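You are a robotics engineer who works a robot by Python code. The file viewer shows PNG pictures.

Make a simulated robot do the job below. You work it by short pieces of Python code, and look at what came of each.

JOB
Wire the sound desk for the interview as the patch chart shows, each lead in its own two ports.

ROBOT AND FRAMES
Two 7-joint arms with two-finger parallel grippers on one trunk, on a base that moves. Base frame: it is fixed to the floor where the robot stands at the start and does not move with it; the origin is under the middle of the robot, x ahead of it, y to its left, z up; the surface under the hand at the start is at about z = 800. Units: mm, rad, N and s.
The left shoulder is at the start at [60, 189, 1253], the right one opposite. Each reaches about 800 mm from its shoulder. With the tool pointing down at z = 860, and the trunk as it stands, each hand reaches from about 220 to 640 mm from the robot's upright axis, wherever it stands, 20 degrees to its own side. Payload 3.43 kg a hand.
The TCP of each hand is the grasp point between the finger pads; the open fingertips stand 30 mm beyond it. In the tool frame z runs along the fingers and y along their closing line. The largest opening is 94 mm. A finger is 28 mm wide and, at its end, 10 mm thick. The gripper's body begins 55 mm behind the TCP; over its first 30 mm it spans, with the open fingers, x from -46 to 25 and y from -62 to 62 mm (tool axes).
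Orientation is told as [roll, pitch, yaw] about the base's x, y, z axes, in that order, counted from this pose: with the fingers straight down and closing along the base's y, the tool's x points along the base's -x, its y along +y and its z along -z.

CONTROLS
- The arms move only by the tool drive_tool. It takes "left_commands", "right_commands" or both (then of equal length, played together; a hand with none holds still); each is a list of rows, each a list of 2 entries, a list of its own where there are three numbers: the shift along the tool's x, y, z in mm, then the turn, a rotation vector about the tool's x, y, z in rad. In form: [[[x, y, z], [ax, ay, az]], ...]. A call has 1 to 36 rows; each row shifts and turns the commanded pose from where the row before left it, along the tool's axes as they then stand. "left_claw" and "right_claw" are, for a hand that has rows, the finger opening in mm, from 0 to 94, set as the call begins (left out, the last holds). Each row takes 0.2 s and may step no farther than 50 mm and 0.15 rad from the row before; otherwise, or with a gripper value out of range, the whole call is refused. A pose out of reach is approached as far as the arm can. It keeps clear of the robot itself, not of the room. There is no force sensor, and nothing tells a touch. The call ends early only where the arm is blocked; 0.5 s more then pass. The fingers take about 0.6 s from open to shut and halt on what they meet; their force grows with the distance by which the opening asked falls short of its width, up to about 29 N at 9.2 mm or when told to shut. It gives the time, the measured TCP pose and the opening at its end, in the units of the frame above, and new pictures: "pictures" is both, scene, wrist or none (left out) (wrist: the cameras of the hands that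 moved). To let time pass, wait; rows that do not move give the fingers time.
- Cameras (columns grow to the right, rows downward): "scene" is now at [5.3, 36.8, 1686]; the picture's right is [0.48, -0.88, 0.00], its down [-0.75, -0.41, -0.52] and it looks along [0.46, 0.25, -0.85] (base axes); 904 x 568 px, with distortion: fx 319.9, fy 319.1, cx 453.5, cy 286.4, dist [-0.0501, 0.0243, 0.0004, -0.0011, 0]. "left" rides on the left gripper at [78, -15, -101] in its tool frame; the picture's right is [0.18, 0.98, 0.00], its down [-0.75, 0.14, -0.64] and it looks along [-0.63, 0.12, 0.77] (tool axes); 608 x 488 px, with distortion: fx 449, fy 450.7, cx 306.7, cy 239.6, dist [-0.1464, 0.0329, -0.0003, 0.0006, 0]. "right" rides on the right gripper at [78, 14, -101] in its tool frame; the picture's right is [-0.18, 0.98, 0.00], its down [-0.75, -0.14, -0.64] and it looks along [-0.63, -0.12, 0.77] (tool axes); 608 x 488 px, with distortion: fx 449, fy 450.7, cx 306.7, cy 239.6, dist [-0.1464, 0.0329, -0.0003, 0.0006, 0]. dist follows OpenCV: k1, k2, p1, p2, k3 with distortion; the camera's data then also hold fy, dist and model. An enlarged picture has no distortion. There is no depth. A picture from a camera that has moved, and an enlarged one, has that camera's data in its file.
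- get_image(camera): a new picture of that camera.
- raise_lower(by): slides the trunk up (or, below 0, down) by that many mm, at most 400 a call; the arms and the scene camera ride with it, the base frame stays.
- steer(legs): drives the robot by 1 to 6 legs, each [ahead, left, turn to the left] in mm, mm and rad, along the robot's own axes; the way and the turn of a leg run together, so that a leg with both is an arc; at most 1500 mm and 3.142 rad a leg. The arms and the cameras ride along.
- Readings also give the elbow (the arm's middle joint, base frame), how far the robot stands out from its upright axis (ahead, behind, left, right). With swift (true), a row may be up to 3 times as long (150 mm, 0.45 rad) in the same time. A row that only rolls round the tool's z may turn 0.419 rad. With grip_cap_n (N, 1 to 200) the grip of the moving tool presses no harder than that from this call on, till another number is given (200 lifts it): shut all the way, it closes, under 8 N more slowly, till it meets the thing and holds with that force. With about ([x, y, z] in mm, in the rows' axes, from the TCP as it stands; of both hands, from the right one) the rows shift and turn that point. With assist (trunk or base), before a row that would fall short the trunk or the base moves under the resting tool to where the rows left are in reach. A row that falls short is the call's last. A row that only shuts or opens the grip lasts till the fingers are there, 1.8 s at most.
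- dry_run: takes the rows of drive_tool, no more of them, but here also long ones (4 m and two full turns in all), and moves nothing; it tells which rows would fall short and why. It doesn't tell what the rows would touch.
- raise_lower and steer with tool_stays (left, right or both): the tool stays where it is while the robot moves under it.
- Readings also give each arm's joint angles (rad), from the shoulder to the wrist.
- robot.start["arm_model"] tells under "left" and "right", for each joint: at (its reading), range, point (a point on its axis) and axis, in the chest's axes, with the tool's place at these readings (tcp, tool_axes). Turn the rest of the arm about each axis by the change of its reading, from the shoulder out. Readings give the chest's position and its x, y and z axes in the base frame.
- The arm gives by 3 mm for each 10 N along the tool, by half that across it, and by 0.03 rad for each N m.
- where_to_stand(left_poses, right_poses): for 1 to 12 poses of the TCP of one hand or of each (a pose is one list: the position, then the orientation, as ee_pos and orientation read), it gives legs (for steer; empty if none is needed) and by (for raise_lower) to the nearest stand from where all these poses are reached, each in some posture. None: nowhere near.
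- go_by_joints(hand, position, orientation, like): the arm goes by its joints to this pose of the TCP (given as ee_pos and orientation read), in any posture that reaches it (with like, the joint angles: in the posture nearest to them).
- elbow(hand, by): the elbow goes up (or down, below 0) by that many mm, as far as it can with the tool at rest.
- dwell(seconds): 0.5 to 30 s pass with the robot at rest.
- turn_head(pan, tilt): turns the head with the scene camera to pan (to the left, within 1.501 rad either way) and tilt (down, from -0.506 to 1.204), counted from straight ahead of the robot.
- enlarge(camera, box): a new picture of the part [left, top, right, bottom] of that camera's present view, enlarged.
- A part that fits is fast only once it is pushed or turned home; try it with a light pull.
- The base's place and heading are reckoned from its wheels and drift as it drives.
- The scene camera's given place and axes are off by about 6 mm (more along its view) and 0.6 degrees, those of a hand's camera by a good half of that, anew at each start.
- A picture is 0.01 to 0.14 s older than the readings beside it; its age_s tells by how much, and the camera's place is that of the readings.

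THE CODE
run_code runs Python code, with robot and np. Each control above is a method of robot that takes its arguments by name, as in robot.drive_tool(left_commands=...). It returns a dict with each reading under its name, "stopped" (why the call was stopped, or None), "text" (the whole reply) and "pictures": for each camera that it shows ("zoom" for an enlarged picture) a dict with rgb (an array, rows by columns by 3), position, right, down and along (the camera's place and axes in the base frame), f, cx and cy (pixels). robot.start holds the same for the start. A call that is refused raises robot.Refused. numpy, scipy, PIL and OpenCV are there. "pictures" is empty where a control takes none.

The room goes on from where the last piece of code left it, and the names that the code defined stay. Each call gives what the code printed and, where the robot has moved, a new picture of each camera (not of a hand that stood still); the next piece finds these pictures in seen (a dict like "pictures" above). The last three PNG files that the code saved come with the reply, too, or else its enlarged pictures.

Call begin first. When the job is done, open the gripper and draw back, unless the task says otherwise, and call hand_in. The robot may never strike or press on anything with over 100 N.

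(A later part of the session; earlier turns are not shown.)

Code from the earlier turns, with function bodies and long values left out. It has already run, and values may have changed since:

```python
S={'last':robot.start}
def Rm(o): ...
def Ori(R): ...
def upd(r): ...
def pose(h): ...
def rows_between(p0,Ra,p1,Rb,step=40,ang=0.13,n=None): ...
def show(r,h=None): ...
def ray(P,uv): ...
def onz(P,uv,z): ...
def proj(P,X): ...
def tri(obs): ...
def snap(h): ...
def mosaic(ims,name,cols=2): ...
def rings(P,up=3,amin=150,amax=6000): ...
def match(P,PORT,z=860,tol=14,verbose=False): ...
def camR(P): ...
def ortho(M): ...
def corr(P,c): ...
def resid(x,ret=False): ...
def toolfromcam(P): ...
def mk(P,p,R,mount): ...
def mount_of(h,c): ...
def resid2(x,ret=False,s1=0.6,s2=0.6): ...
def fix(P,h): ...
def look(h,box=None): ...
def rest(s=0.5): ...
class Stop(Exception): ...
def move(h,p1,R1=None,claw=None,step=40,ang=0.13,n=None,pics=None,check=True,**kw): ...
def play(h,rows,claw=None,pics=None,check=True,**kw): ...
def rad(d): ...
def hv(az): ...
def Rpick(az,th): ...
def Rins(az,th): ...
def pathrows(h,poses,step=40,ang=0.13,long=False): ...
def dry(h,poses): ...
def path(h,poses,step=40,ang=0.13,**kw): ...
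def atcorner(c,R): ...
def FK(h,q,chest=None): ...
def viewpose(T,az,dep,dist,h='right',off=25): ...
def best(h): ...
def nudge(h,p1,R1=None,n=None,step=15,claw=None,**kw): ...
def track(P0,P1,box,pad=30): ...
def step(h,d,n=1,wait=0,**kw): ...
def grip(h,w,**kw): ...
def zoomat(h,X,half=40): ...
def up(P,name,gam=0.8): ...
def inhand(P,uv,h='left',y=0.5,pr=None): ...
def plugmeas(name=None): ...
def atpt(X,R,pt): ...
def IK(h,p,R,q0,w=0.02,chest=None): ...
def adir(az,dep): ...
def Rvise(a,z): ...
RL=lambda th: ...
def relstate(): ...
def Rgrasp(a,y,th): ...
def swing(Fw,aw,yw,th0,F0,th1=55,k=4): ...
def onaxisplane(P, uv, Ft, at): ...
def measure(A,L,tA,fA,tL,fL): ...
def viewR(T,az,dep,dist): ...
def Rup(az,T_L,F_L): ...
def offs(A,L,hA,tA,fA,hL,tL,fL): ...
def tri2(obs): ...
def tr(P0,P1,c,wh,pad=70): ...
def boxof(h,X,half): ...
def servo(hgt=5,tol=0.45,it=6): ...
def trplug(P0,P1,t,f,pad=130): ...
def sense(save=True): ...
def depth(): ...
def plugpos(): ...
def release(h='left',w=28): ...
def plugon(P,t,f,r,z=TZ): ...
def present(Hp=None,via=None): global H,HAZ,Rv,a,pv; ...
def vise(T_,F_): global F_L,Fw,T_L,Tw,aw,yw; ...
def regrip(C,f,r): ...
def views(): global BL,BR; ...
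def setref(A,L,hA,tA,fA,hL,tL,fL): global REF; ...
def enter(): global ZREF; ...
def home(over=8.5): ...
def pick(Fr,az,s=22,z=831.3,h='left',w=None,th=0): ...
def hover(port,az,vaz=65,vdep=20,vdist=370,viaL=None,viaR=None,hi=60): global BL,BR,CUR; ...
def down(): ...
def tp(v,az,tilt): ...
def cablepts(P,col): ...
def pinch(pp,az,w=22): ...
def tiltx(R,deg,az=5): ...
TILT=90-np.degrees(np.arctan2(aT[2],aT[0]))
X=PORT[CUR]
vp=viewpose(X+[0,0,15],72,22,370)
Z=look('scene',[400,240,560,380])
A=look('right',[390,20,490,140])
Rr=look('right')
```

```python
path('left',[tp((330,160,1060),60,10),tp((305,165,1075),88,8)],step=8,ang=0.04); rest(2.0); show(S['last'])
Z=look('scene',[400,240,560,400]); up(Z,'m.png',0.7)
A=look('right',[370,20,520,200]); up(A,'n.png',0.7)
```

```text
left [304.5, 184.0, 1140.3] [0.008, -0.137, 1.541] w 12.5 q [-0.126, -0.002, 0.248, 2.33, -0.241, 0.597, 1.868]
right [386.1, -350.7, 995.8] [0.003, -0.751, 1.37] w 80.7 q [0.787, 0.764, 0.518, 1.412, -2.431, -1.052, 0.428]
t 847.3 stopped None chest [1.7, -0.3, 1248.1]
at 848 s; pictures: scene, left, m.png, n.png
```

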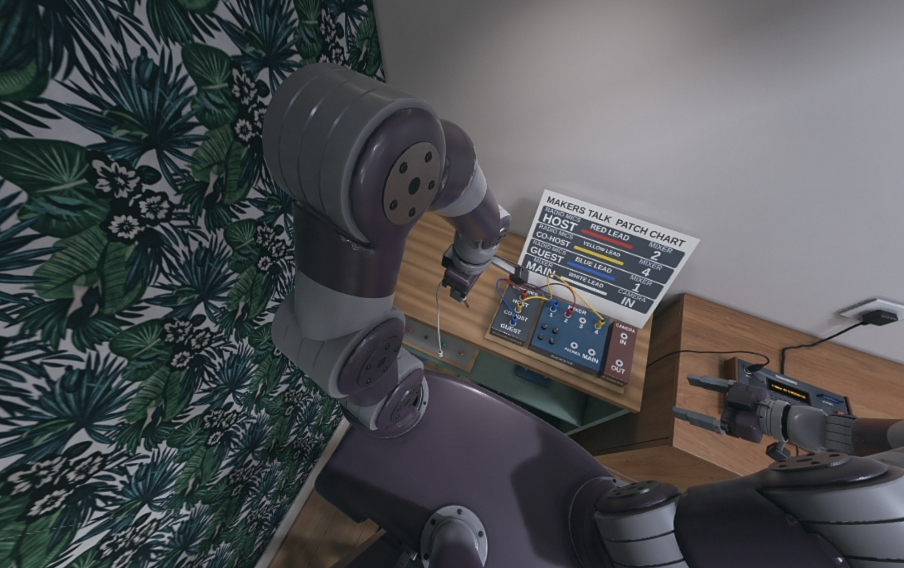

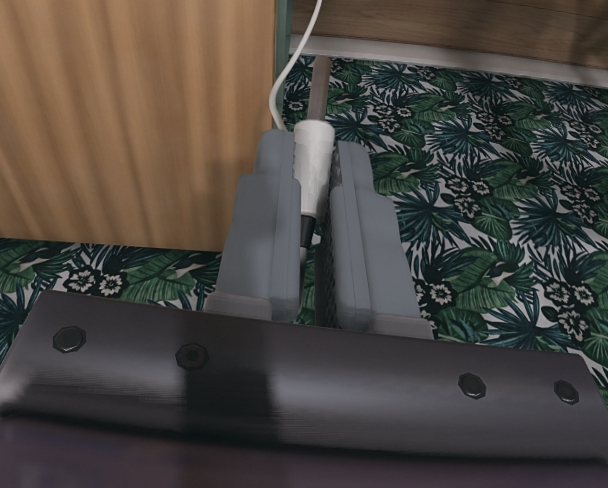

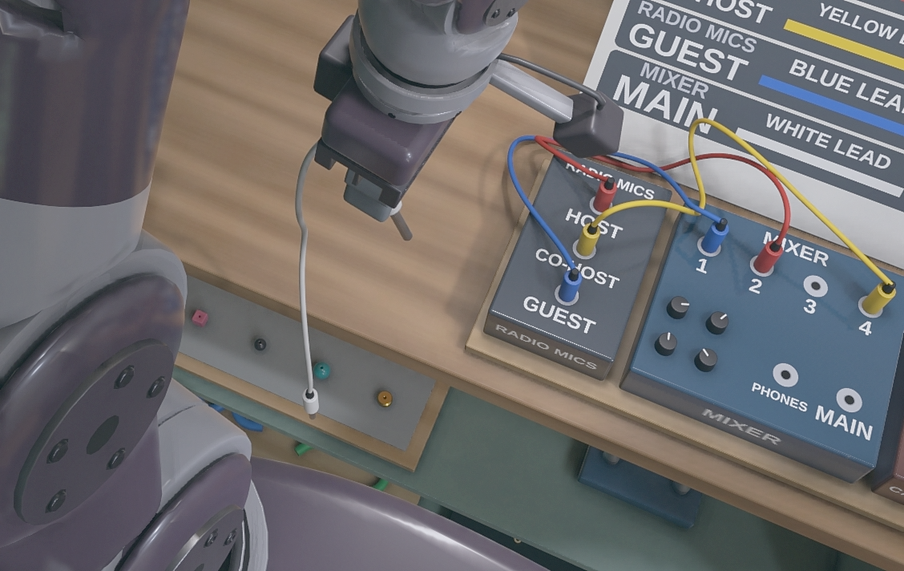

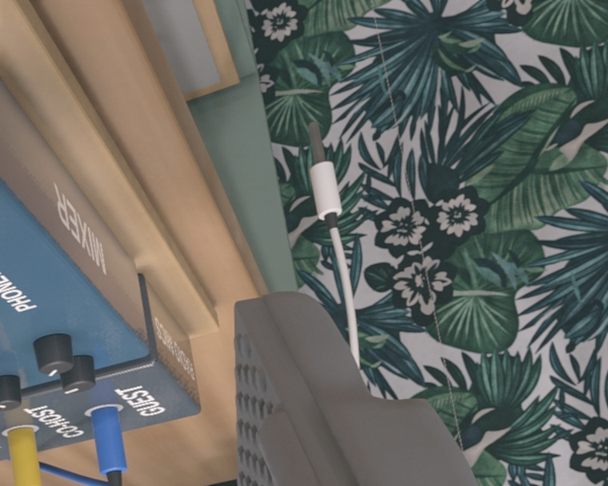

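```python
print(tri([(Z,(311,403)),(A,(325,189))]))
for b in (75,75):
    r=upd(robot.raise_lower(by=b)); print(r['stopped'])
rest(1.5); show(S['last'])
Z=look('scene',[400,240,560,400]); up(Z,'m.png',0.7)
A=look('right',[370,20,520,200]); up(A,'n.png',0.7)
```

```text
(array([291.5, 239.4, 705.1]), [0.6, 0.6])
None
None
left [304.8, 184.4, 1290.1] [0.008, -0.137, 1.541] w 12.5 q [-0.127, 0.03, 0.199, 2.36, -0.244, 0.586, 1.873]
right [384.9, -349.2, 1144.8] [0.003, -0.751, 1.37] w 80.7 q [0.785, 0.764, 0.52, 1.41, -2.429, -1.052, 0.429]
t 853.5 stopped None chest [1.5, -1.1, 1399.5]
at 854 s; pictures: scene, right, left, m.png, n.png
```

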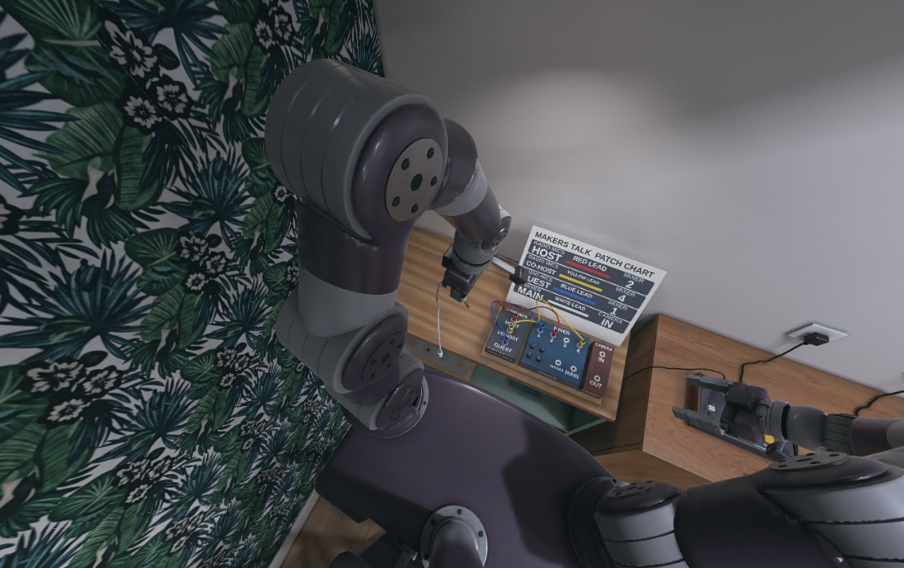

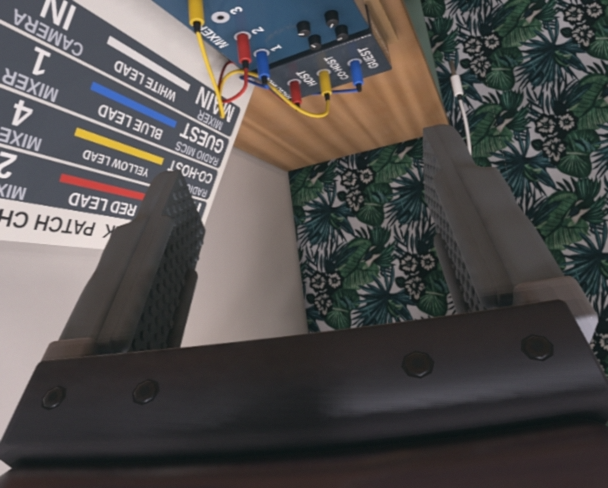

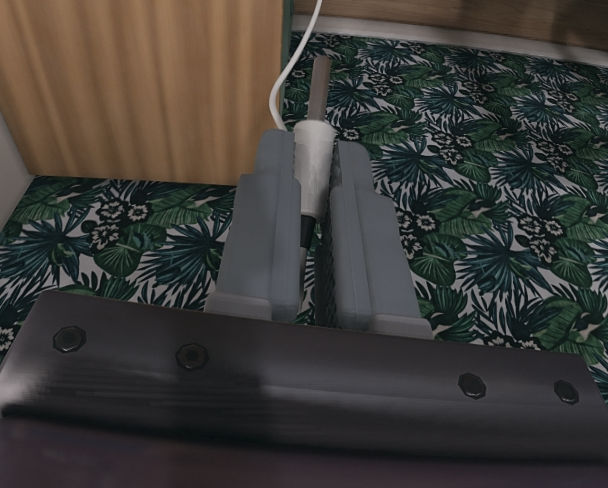

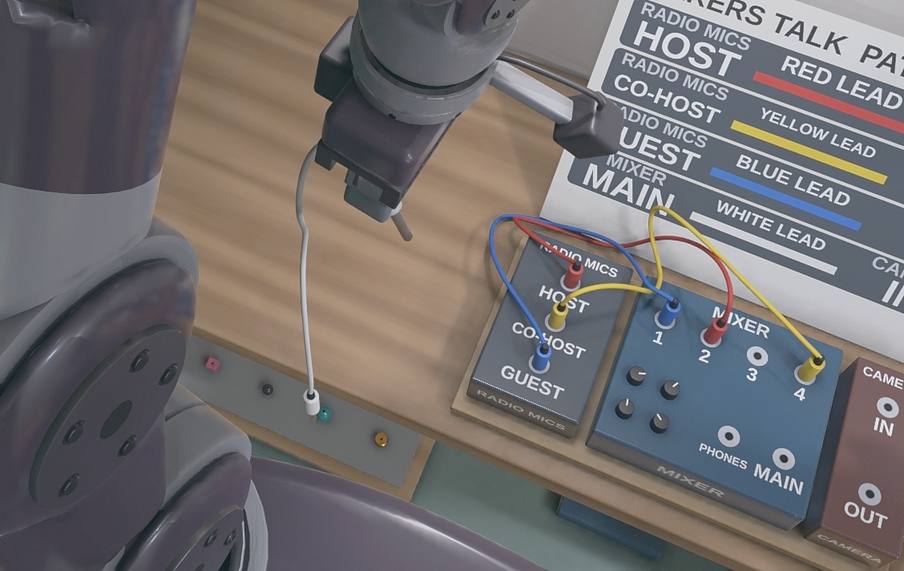

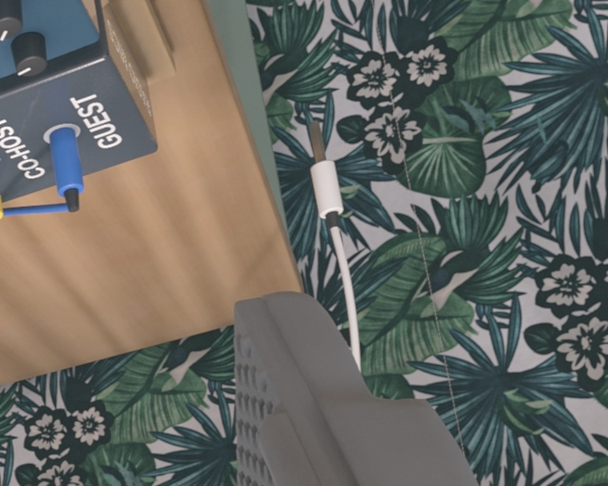

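```python
s=[tp((310,170,1245),88,8),tp((400,260,1245),88,8),tp((470,350,1235),88,8)]
s2=[tp((465,320,1190),88,8),tp((450,250,1120),88,8),tp((420,160,1010),88,8),tp((398,90,940),85,8),tp((395,0,920),80,8),tp((410,-90,905),50,12),tp((435,-135,895),10,28),tp(X+[0,0,25],-5,TILT)]
print(dry('left',s)); print(dry('left',s+s2))
```

```text
every row is in reach
every row is in reach
at 854 s; pictures: scene
```

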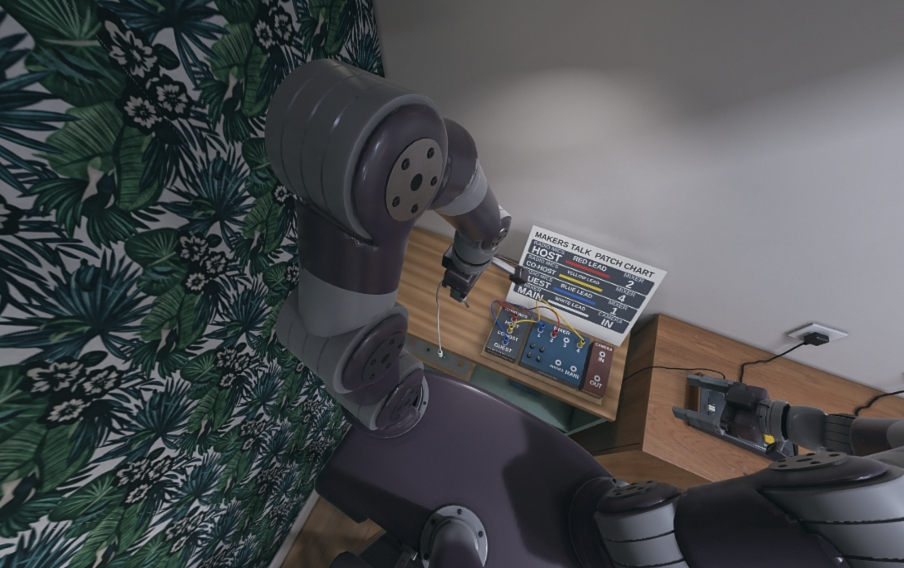

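```python
path('left',s,step=7,ang=0.04); rest(2.0)
path('left',s2[:2],step=7,ang=0.04); rest(1.0); show(S['last'])
A=look('right',[250,40,480,225]); up(A,'n.png',0.7)
```

```text
left [450.7, 268.8, 1184.3] [-0.003, -0.135, 1.537] w 12.5 q [0.134, 0.599, 0.248, 1.796, -0.284, 0.489, 1.653]
right [384.9, -350.2, 1145.7] [0.003, -0.751, 1.37] w 80.7 q [0.787, 0.763, 0.52, 1.412, -2.431, -1.052, 0.426]
t 871.6 stopped None chest [2.9, -1.4, 1399.4]
at 872 s; pictures: scene, left, n.png
```

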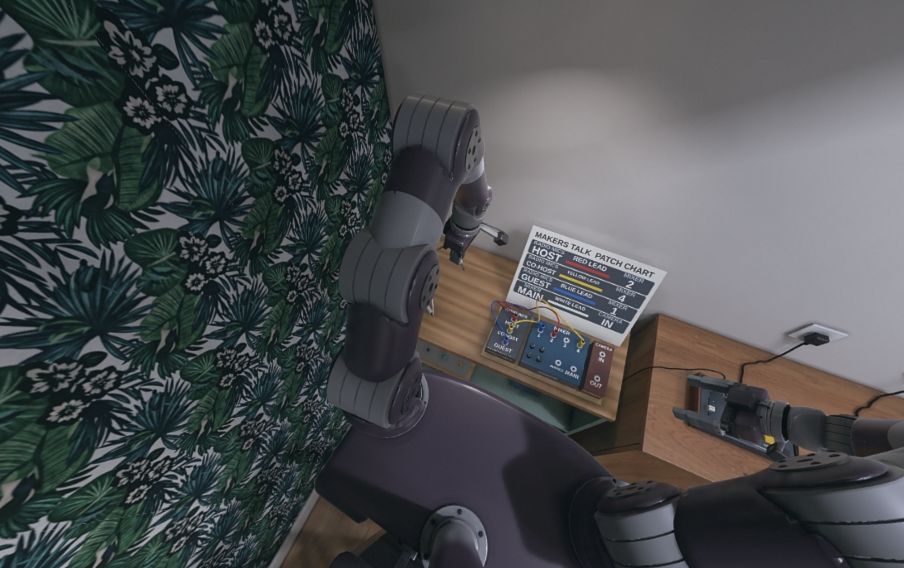

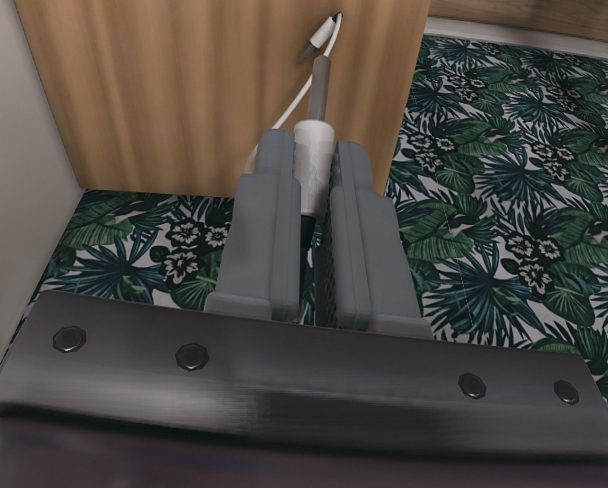

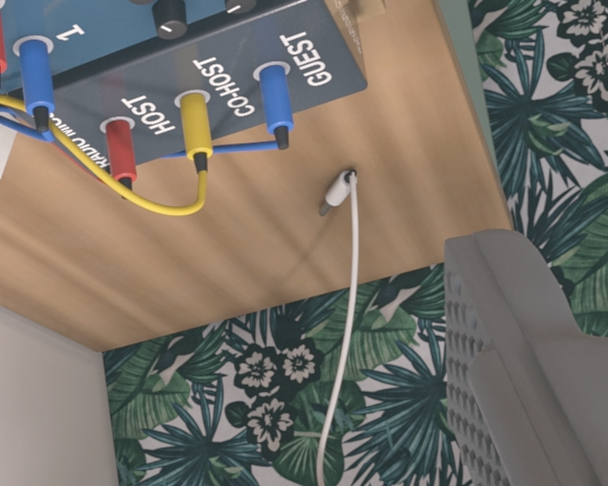

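```python
L=look('left'); print(tri([(L,(298,61)),(A,(321,212))]),tri([(L,(337,15)),(A,(352,174))]))
path('left',[tp((450,190,1075),88,8),tp((440,130,1020),88,8)],step=7,ang=0.04); rest(1.0); show(S['last'])
A=look('right',[250,40,480,225]); up(A,'n.png',0.7)
```

```text
(array([450.5, 404. , 807.1]), [0.7, 0.7]) (array([417.3, 346.9, 807. ]), [1.7, 1.7])
left [441.4, 151.6, 1087.7] [0.002, -0.141, 1.538] w 12.5 q [-0.171, 0.789, 0.393, 1.665, -0.421, 0.34, 2.108]
right [386.5, -351.2, 1146.5] [0.003, -0.751, 1.37] w 80.7 q [0.787, 0.761, 0.52, 1.414, -2.431, -1.052, 0.426]
t 877.7 stopped None chest [2.6, -1.0, 1399.1]
at 878 s; pictures: scene, left, n.png
```

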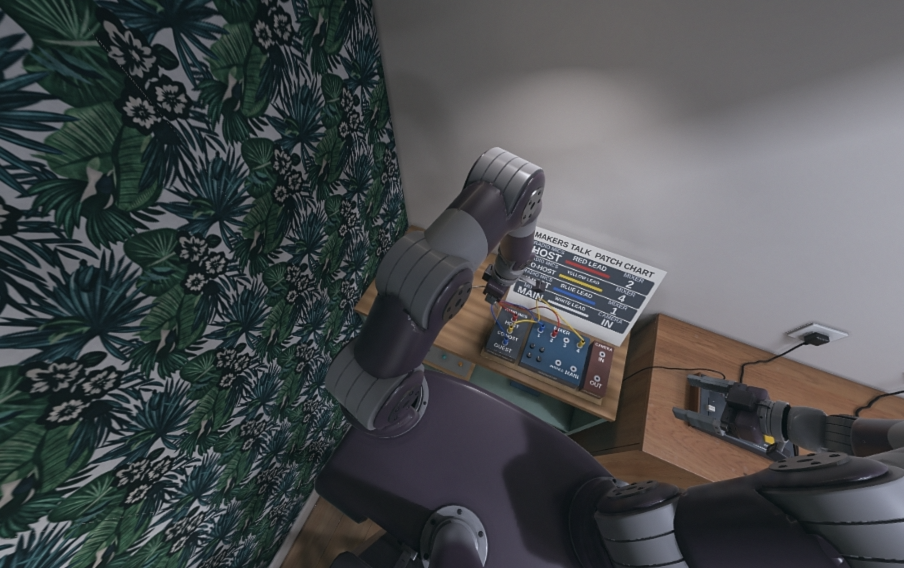

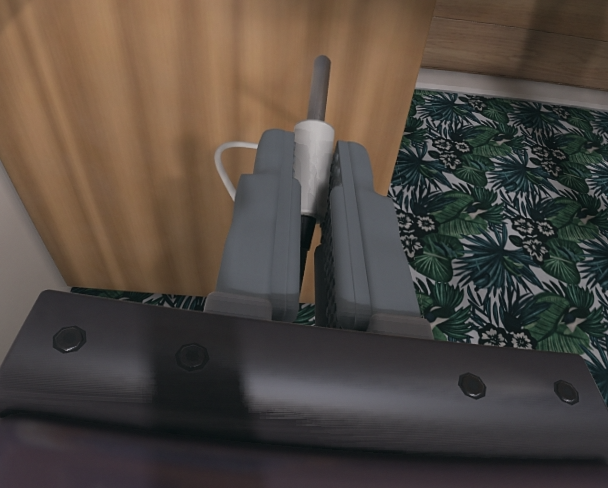

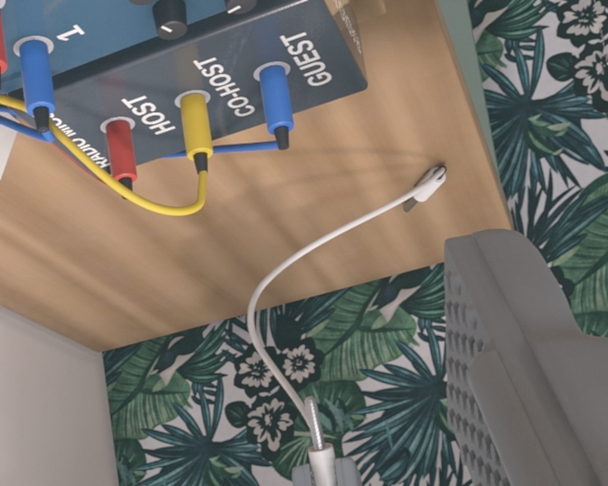

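```python
L=look('left'); print(onz(A,[(405,210),(441,170)],807))
for uv in [(256,145),(225,146),(217,160),(235,198)]:
    pts=np.array([onz(L,[uv],z)[0] for z in (820,850,880,910,940,970,1000)])
    print(uv,[(tuple(p.round().astype(int).tolist()),tuple(q.round().astype(int).tolist())) for p,q in zip(pts,proj(A,pts))])
```

```text
[[386.198 446.692 807.   ]
 [352.014 384.421 807.   ]]
(256, 145) [((472, 328, 820), (276, 199)), ((470, 305, 850), (278, 225)), ((469, 283, 880), (279, 254)), ((467, 260, 910), (280, 285)), ((466, 237, 940), (282, 317)), ((464, 215, 970), (283, 352)), ((463, 192, 1000), (285, 390))]
(225, 146) [((502, 334, 820), (240, 212)), ((498, 311, 850), (243, 237)), ((494, 288, 880), (246, 265)), ((490, 265, 910), (250, 294)), ((486, 242, 940), (254, 326)), ((482, 218, 970), (258, 359)), ((478, 195, 1000), (262, 396))]
(217, 160) [((510, 353, 820), (236, 223)), ((505, 328, 850), (240, 247)), ((500, 304, 880), (243, 273)), ((496, 279, 910), (247, 302)), ((491, 254, 940), (251, 332)), ((486, 229, 970), (255, 365)), ((482, 205, 1000), (260, 400))]
(235, 198) [((489, 403, 820), (275, 237)), ((486, 374, 850), (276, 260)), ((483, 345, 880), (278, 285)), ((480, 316, 910), (279, 311)), ((477, 287, 940), (280, 340)), ((474, 258, 970), (282, 371)), ((472, 229, 1000), (284, 404))]
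at 878 s; pictures: none, as the robot has not moved
```

```python
print(robot.start['arm_model']['left']['range'])
path('left',[tp((420,80,1010),90,8),tp((390,20,990),90,8)],step=7,ang=0.04); rest(1.0); show(S['last'])
A=look('right',[250,40,480,225]); up(A,'n.png',0.7)
Z=look('scene',[420,270,620,400]); up(Z,'m.png',0.7)
```

```text
[[-2.25147, 2.25147], [-0.31416, 2.70526], [-0.45379, 1.65806], [0.03491, 2.56563], [-2.86234, 2.86234], [-2.00713, 0.95993], [-3.00197, 3.00197]]
left [391.7, 40.8, 1055.4] [0.001, -0.14, 1.571] w 12.5 q [-0.487, 0.853, 0.473, 1.602, -0.421, 0.302, 2.468]
right [386.4, -351.2, 1146.5] [0.003, -0.751, 1.37] w 80.7 q [0.787, 0.78, 0.525, 1.401, -2.426, -1.042, 0.419]
t 882.9 stopped None chest [1.6, -1.6, 1406.6]
at 883 s; pictures: scene, left, n.png, m.png
```

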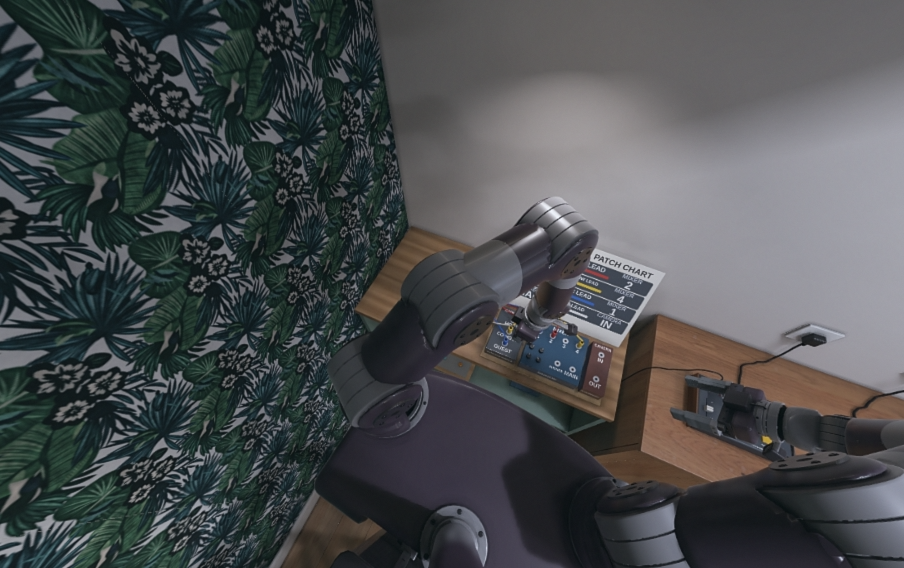

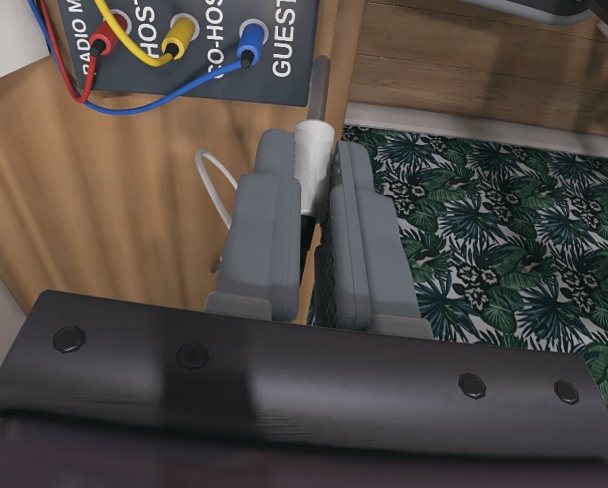

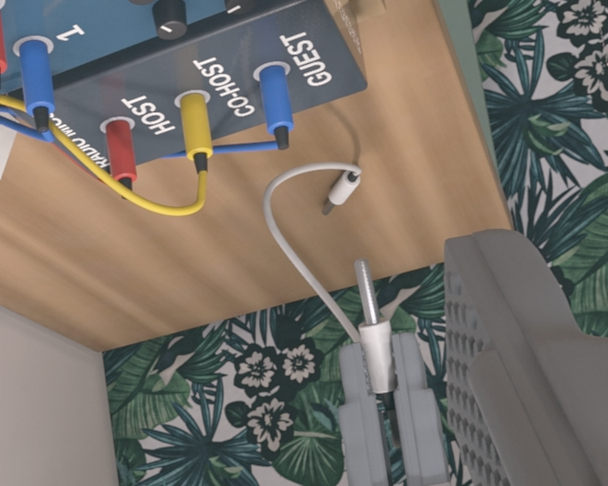

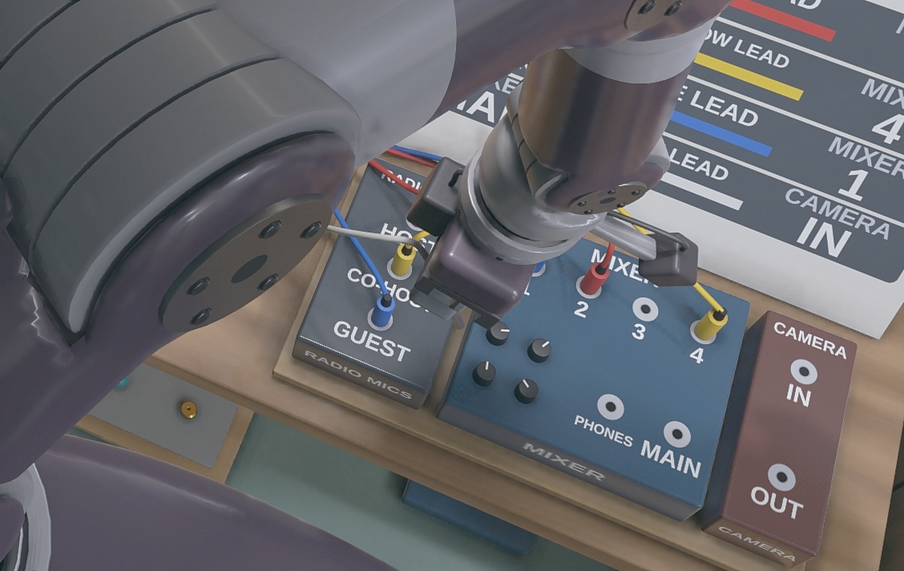

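```python
L=look('left'); print(onz(A,[(326,212),(352,175)],807))
for uv in [(236,185),(200,153),(205,180),(228,222)]:
    pts=np.array([onz(L,[uv],z)[0] for z in (820,850,880,910,940,970,1000)])
    print(uv,[(tuple(p.round().astype(int).tolist()),tuple(q.round().astype(int).tolist())) for p,q in zip(pts,proj(A,pts))])
path('left',[tp((360,-10,985),85,8),tp((352,-55,965),80,8)],step=7,ang=0.04); rest(1.0); show(S['last'])
A=look('right',[250,10,480,195]); up(A,'n.png',0.7)
Z=look('scene',[420,270,620,400]); up(Z,'m.png',0.7)
```

```text
[[446.063 409.107 807.   ]
 [415.814 351.307 807.   ]]
(236, 185) [((428, 244, 820), (313, 136)), ((426, 217, 850), (315, 161)), ((424, 190, 880), (318, 188)), ((422, 162, 910), (320, 218)), ((420, 135, 940), (323, 250)), ((418, 108, 970), (326, 286)), ((416, 80, 1000), (329, 326))]
(200, 153) [((463, 212, 820), (250, 130)), ((458, 188, 850), (256, 156)), ((453, 163, 880), (262, 184)), ((447, 139, 910), (269, 215)), ((442, 115, 940), (276, 248)), ((437, 90, 970), (284, 285)), ((432, 66, 1000), (293, 325))]
(205, 180) [((458, 244, 820), (269, 148)), ((453, 217, 850), (274, 172)), ((448, 189, 880), (279, 198)), ((443, 162, 910), (284, 227)), ((439, 135, 940), (290, 258)), ((434, 107, 970), (296, 293)), ((429, 80, 1000), (303, 332))]
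(228, 222) [((432, 298, 820), (321, 169)), ((430, 265, 850), (322, 191)), ((427, 233, 880), (324, 215)), ((425, 201, 910), (326, 241)), ((423, 169, 940), (328, 270)), ((420, 136, 970), (330, 302)), ((418, 104, 1000), (333, 338))]
left [355.1, -36.1, 1029.3] [-0.001, -0.141, 1.401] w 12.5 q [-0.716, 0.941, 0.48, 1.503, -0.401, 0.312, 2.503]
right [386.4, -351.2, 1146.5] [0.003, -0.751, 1.37] w 80.7 q [0.785, 0.78, 0.525, 1.403, -2.426, -1.042, 0.419]
t 887.3 stopped None chest [1.4, -2.0, 1406.6]
at 887 s; pictures: scene, left, n.png, m.png
```

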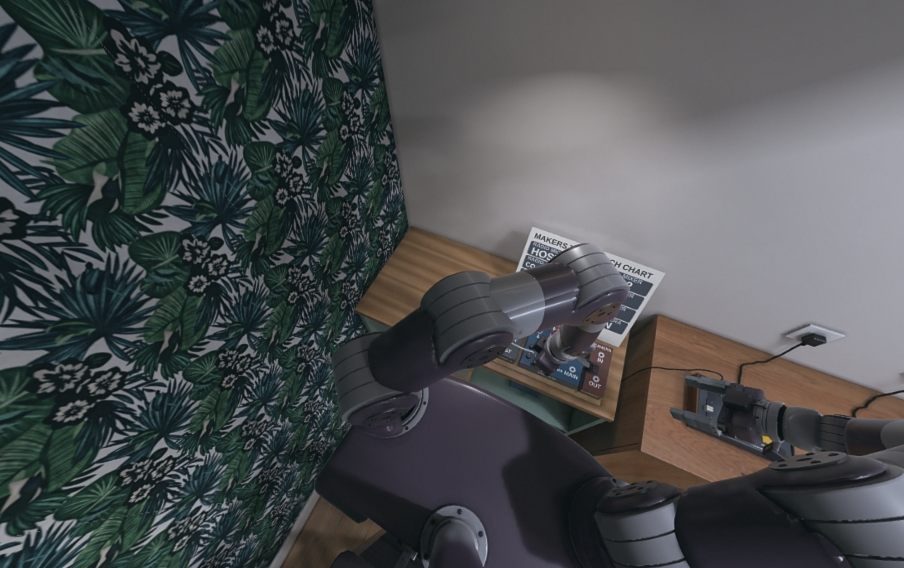

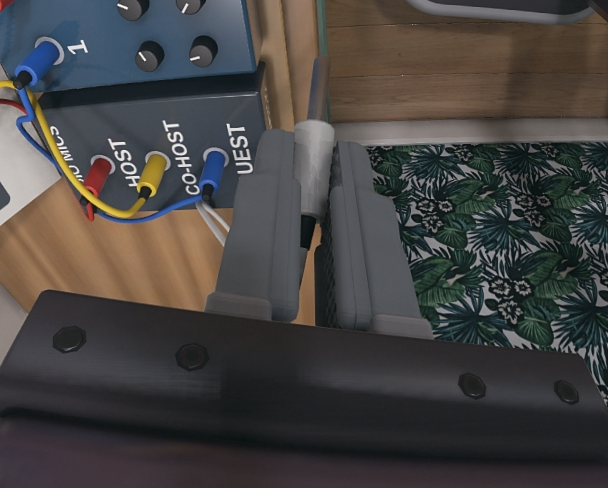

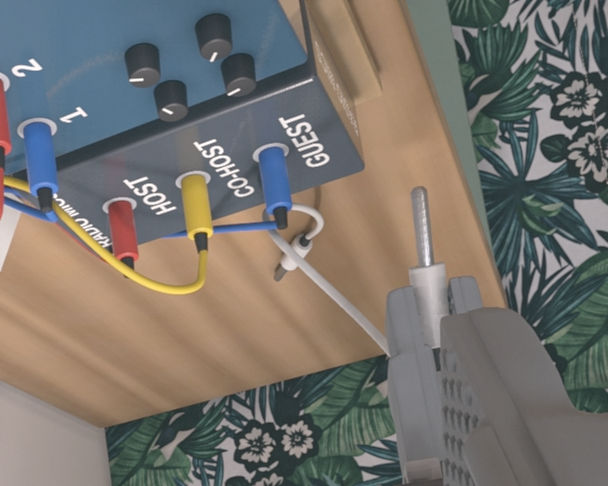

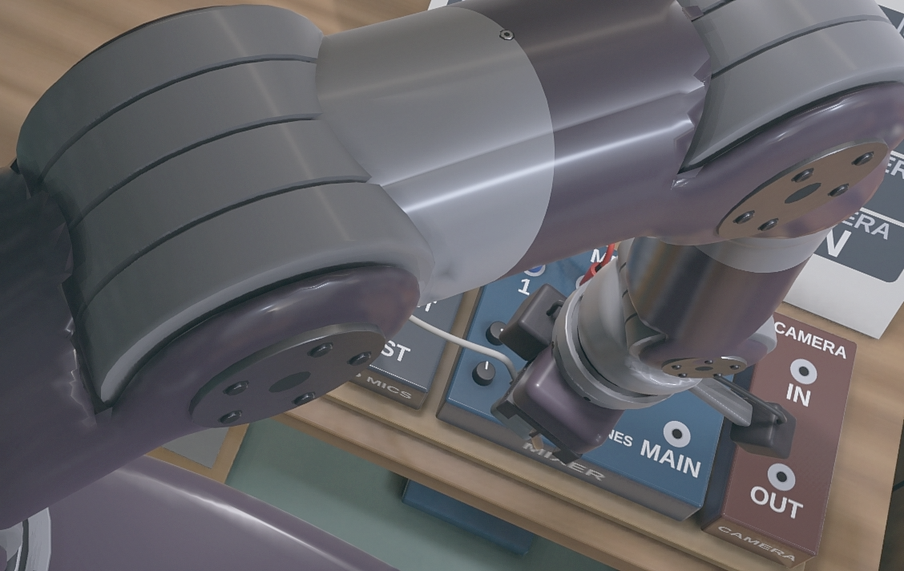

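```python
s=[tp((340,-80,930),80,8),tp((345,-120,900),70,8)]
print(dry('left',s))
path('left',s,step=7,ang=0.04); rest(1.0); show(S['last'])
A=look('right',[230,0,500,215]); up(A,'n.png',0.7)
Z=look('scene',[420,270,620,400]); up(Z,'m.png',0.7)
```

```text
every row is in reach
left [352.3, -101.9, 964.1] [0.001, -0.14, 1.219] w 12.5 q [-0.843, 1.244, 0.377, 1.21, -0.321, 0.393, 2.365]
right [386.4, -351.2, 1146.5] [0.003, -0.751, 1.37] w 80.7 q [0.785, 0.778, 0.525, 1.403, -2.424, -1.042, 0.419]
t 891.8 stopped None chest [1.3, -2.5, 1405.7]
at 892 s; pictures: scene, left, n.png, m.png
```

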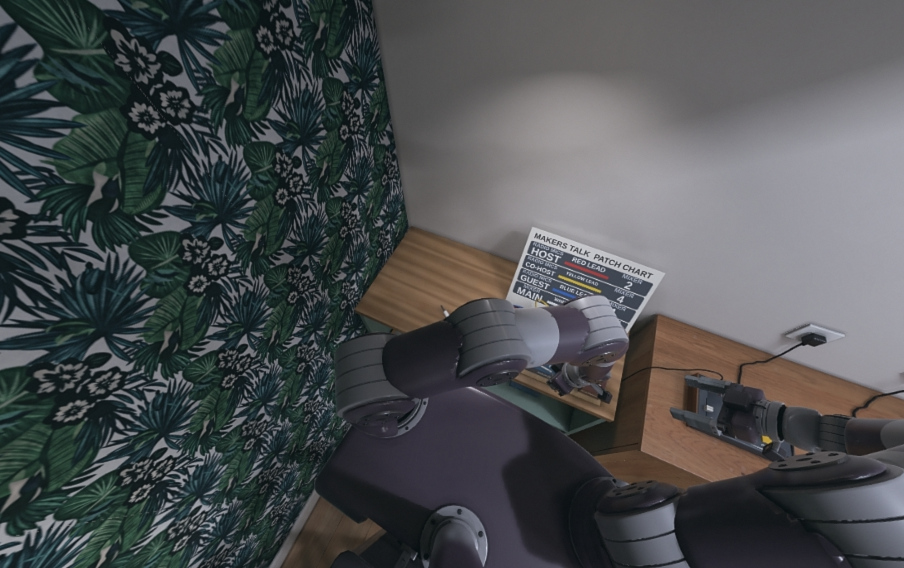

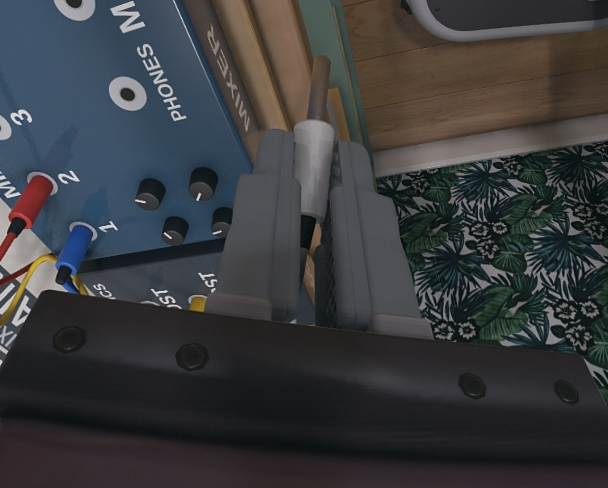

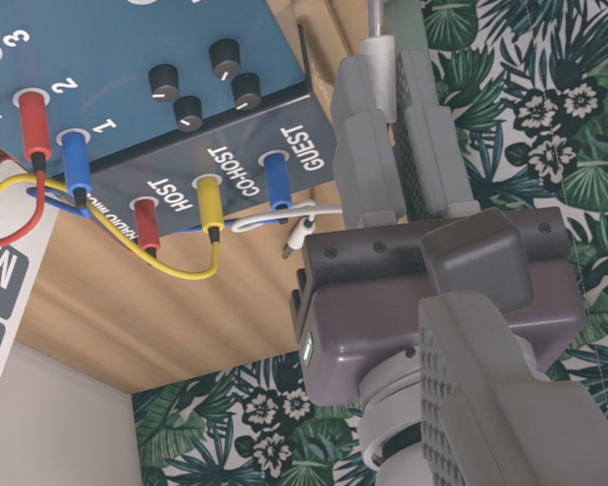

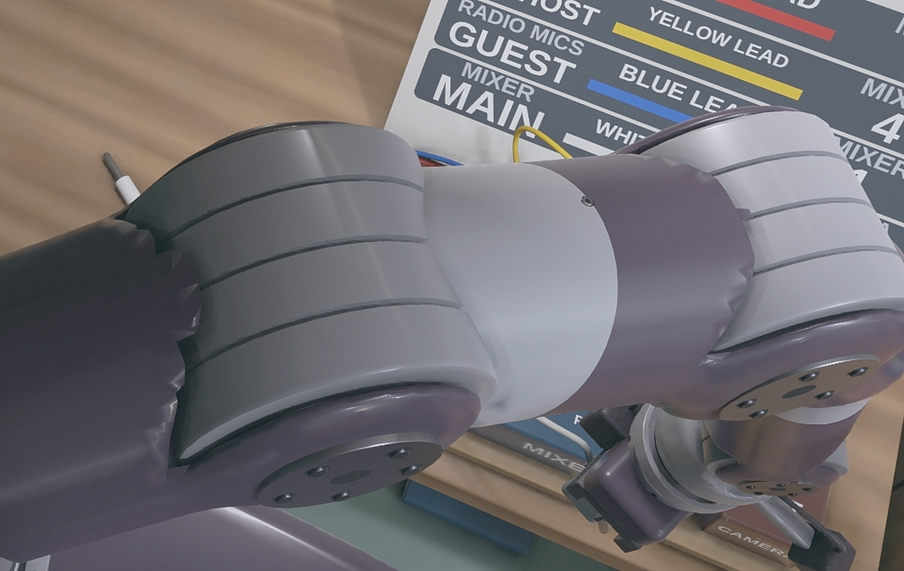

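```python
r=upd(robot.raise_lower(by=-150,tool_stays='left')); print(r['stopped']); rest(); show(S['last'])
s=[tp((385,-135,900),45,10),tp((425,-145,895),10,26),tp(X+[0,0,32],-5,TILT)]
print(dry('left',s+[tp(X+[0,0,-38],-5,TILT)]))
A=look('right'); up(A,'n.png',0.7)
```

```text
None
left [353.7, -103.3, 965.5] [0.001, -0.14, 1.219] w 12.5 q [-0.843, 1.021, 0.447, 1.319, -0.293, 0.433, 2.334]
right [385.5, -350.5, 1069.9] [0.003, -0.751, 1.37] w 80.7 q [0.785, 0.789, 0.595, 1.33, -2.423, -1.037, 0.414]
t 896.6 stopped None chest [1.8, -1.9, 1345.8]
every row is in reach
at 897 s; pictures: scene, right, n.png
```

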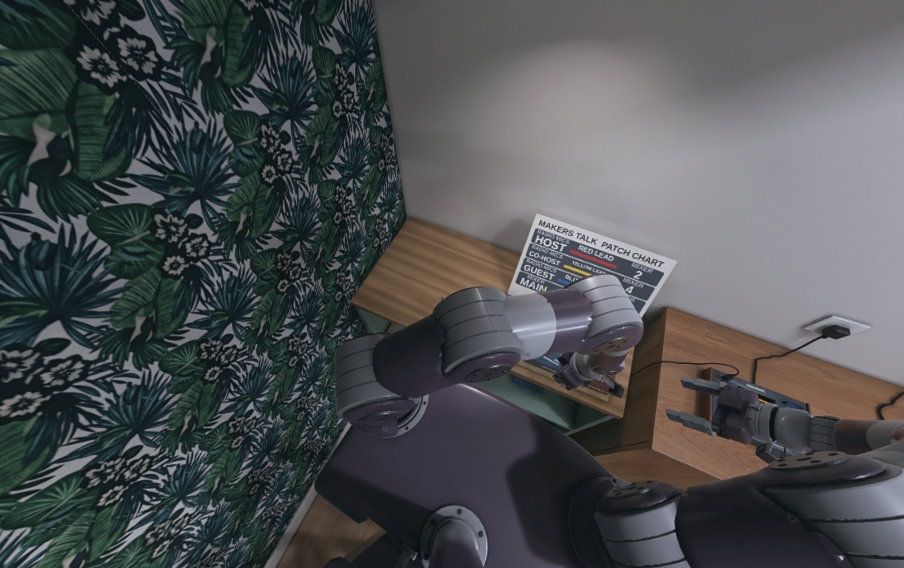

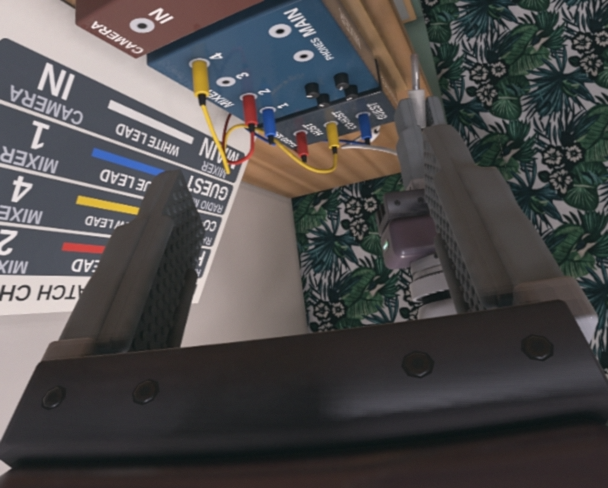

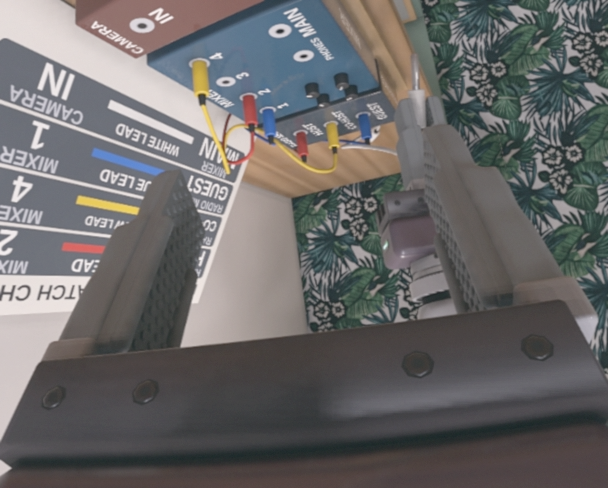

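```python
print(r['text'][:400])
path('left',s,step=8,ang=0.05); rest(); show(S['last'])
path('right',[vp],step=20,ang=0.1); rest(); show(S['last'])
A=look('right'); up(A,'n.png',0.7)
```

```text
time_s: 896.1
left_ee_pos: [353.7, -103.3, 965.5]
left_orientation: [0.001, -0.14, 1.219]
left_width: 12.5
left_joint angles: [-0.843, 1.021, 0.447, 1.319, -0.293, 0.433, 2.334]
left_elbow: [256.4, -33.3, 1411.6]
right_ee_pos: [385.5, -350.5, 1069.9]
right_orientation: [0.003, -0.751, 1.37]
right_width: 80.7
right_joint angles: [0.785, 0.789, 0.595, 1.33, -2.423, -1.037, 0.414]
right_elbow: [252.7
left [437.8, -147.9, 959.0] [-0.006, -0.607, -0.087] w 12.5 q [-0.892, 0.965, 0.867, 0.895, -1.663, 0.421, 2.379]
right [385.5, -350.4, 1069.9] [0.003, -0.751, 1.37] w 80.7 q [0.785, 0.789, 0.595, 1.33, -2.423, -1.037, 0.414]
t 903.6 stopped None chest [1.7, -1.9, 1345.8]
left [437.8, -147.9, 959.0] [-0.006, -0.607, -0.087] w 12.5 q [-0.892, 0.965, 0.867, 0.895, -1.663, 0.421, 2.379]
right [385.1, -355.7, 992.4] [0.0, -0.749, 1.375] w 80.7 q [0.791, 1.033, 0.583, 1.162, -2.4, -0.988, 0.358]
t 905.3 stopped None chest [1.8, -2.1, 1345.8]
at 905 s; pictures: scene, right, left, n.png
```

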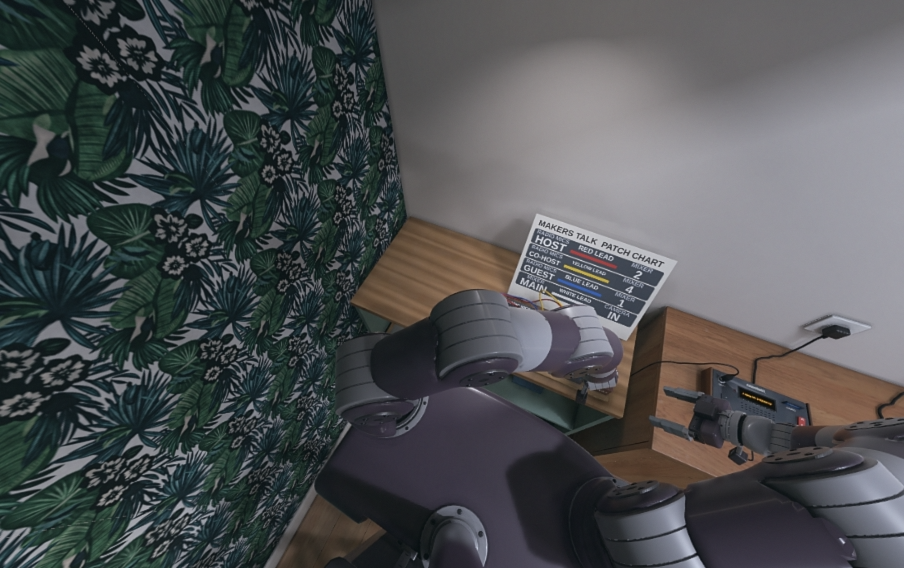

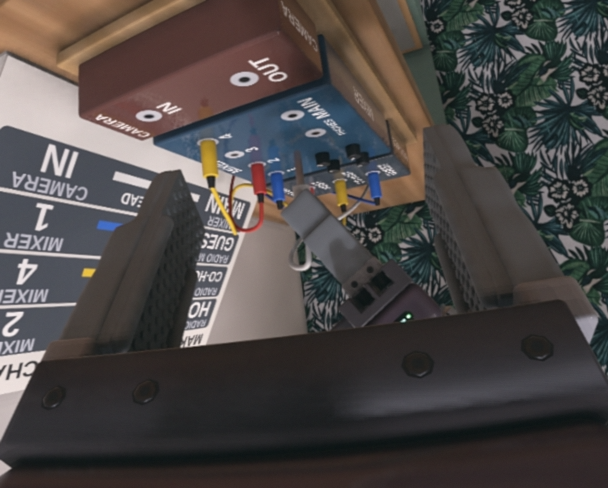

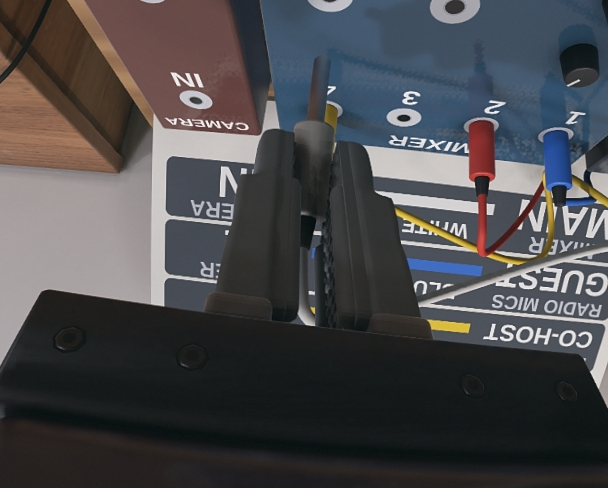

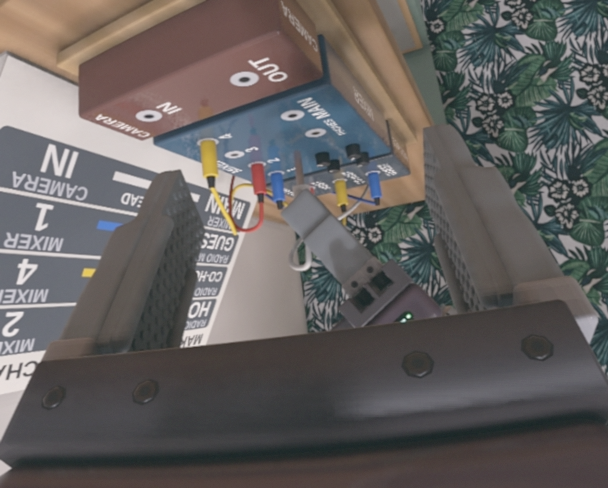

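```python
A,L=down(); show(S['last'])
```

```text
pred right [[292.0, 111.0], [309.0, 177.0], [333.0, 361.0]] left [[311.0, 101.0], [316.0, 184.0], [285.0, 449.0]]
left [438.3, -147.6, 937.7] [0.004, -0.609, -0.09] w 12.5 q [-0.895, 1.045, 0.852, 0.836, -1.662, 0.429, 2.379]
right [385.1, -355.6, 992.4] [0.0, -0.749, 1.375] w 80.7 q [0.791, 1.033, 0.585, 1.162, -2.4, -0.988, 0.358]
t 906.6 stopped None chest [1.8, -2.1, 1345.8]
at 907 s; pictures: scene, left, m.png
```

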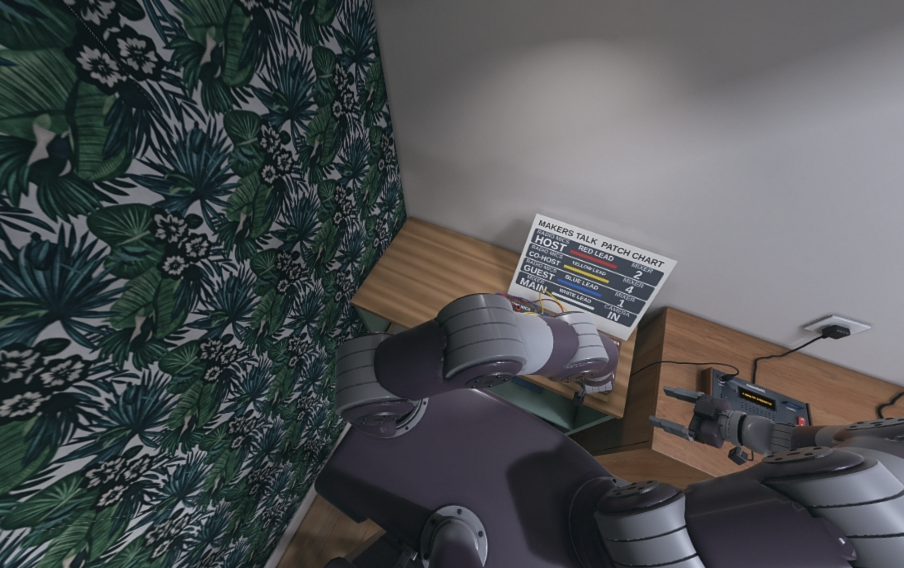

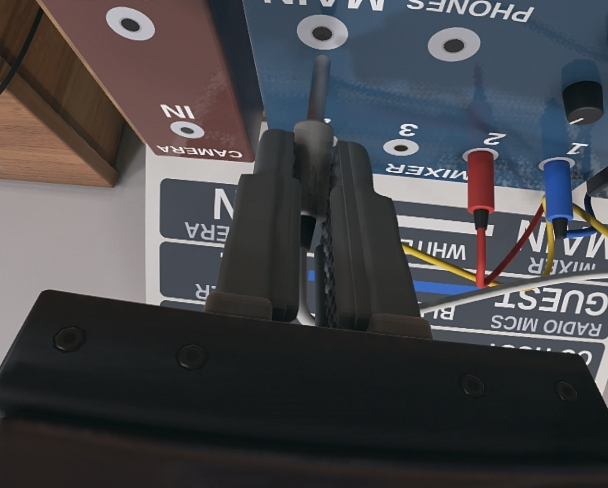

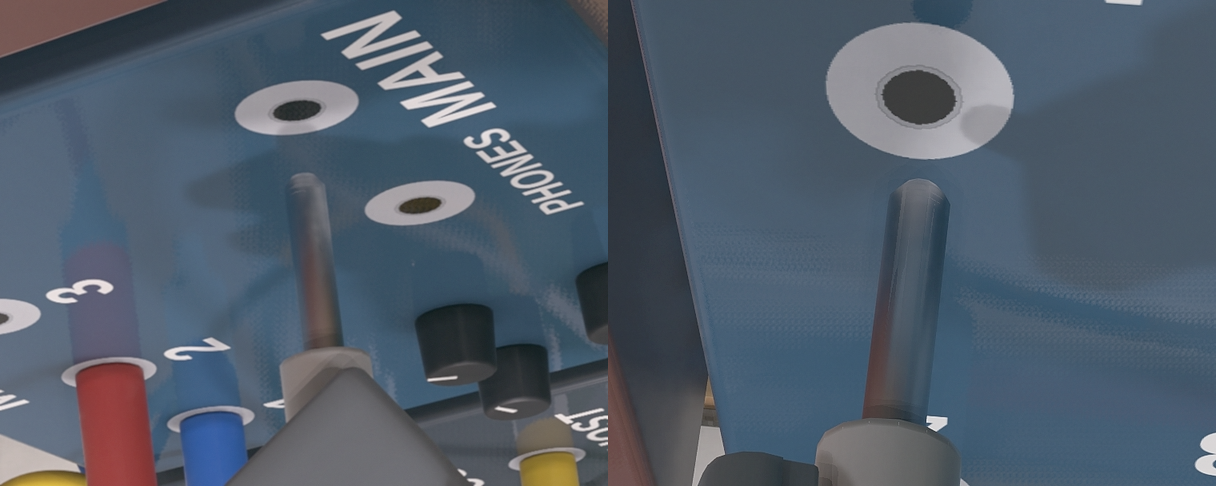

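```python
setref(A,L,(297,110),(305,177),(326,364),(311,96),(312,188),(281,456)); enter(); show(S['last'])
```

```text
hole [ 449.613 -149.266  860.434] 0.03 tip-hole [ 0.459  1.157 10.398] 0.04 lean deg [-0.697  0.097] 0.07 len 29.9
tip-hole [ 0.46  1.16 10.4 ] q [1. 1. 1.] 0.03 0.04
tip-hole [ 0.44 -0.35  6.1 ] q [1.   0.99 0.98] 0.16 0.2
tip-hole [ 0.48 -0.3   6.08] q [1.   1.   0.98] 0.16 0.21
tip-hole [-0.35 -0.92  4.28] q [0.99 0.99 0.97] 0.06 0.14
tip-hole [-0.27 -0.27  5.17] q [1.   0.99 0.97] 0.06 0.15
to go [-0.357  0.401 22.216]
left [437.5, -148.6, 921.0] [0.002, -0.608, -0.089] w 12.5 q [-0.895, 1.112, 0.838, 0.784, -1.663, 0.426, 2.381]
right [384.9, -355.7, 992.5] [0.0, -0.749, 1.375] w 80.7 q [0.791, 1.031, 0.585, 1.162, -2.4, -0.988, 0.358]
t 912.1 stopped None chest [1.5, -2.4, 1345.8]
at 912 s; pictures: scene, left, m.png, n.png
```

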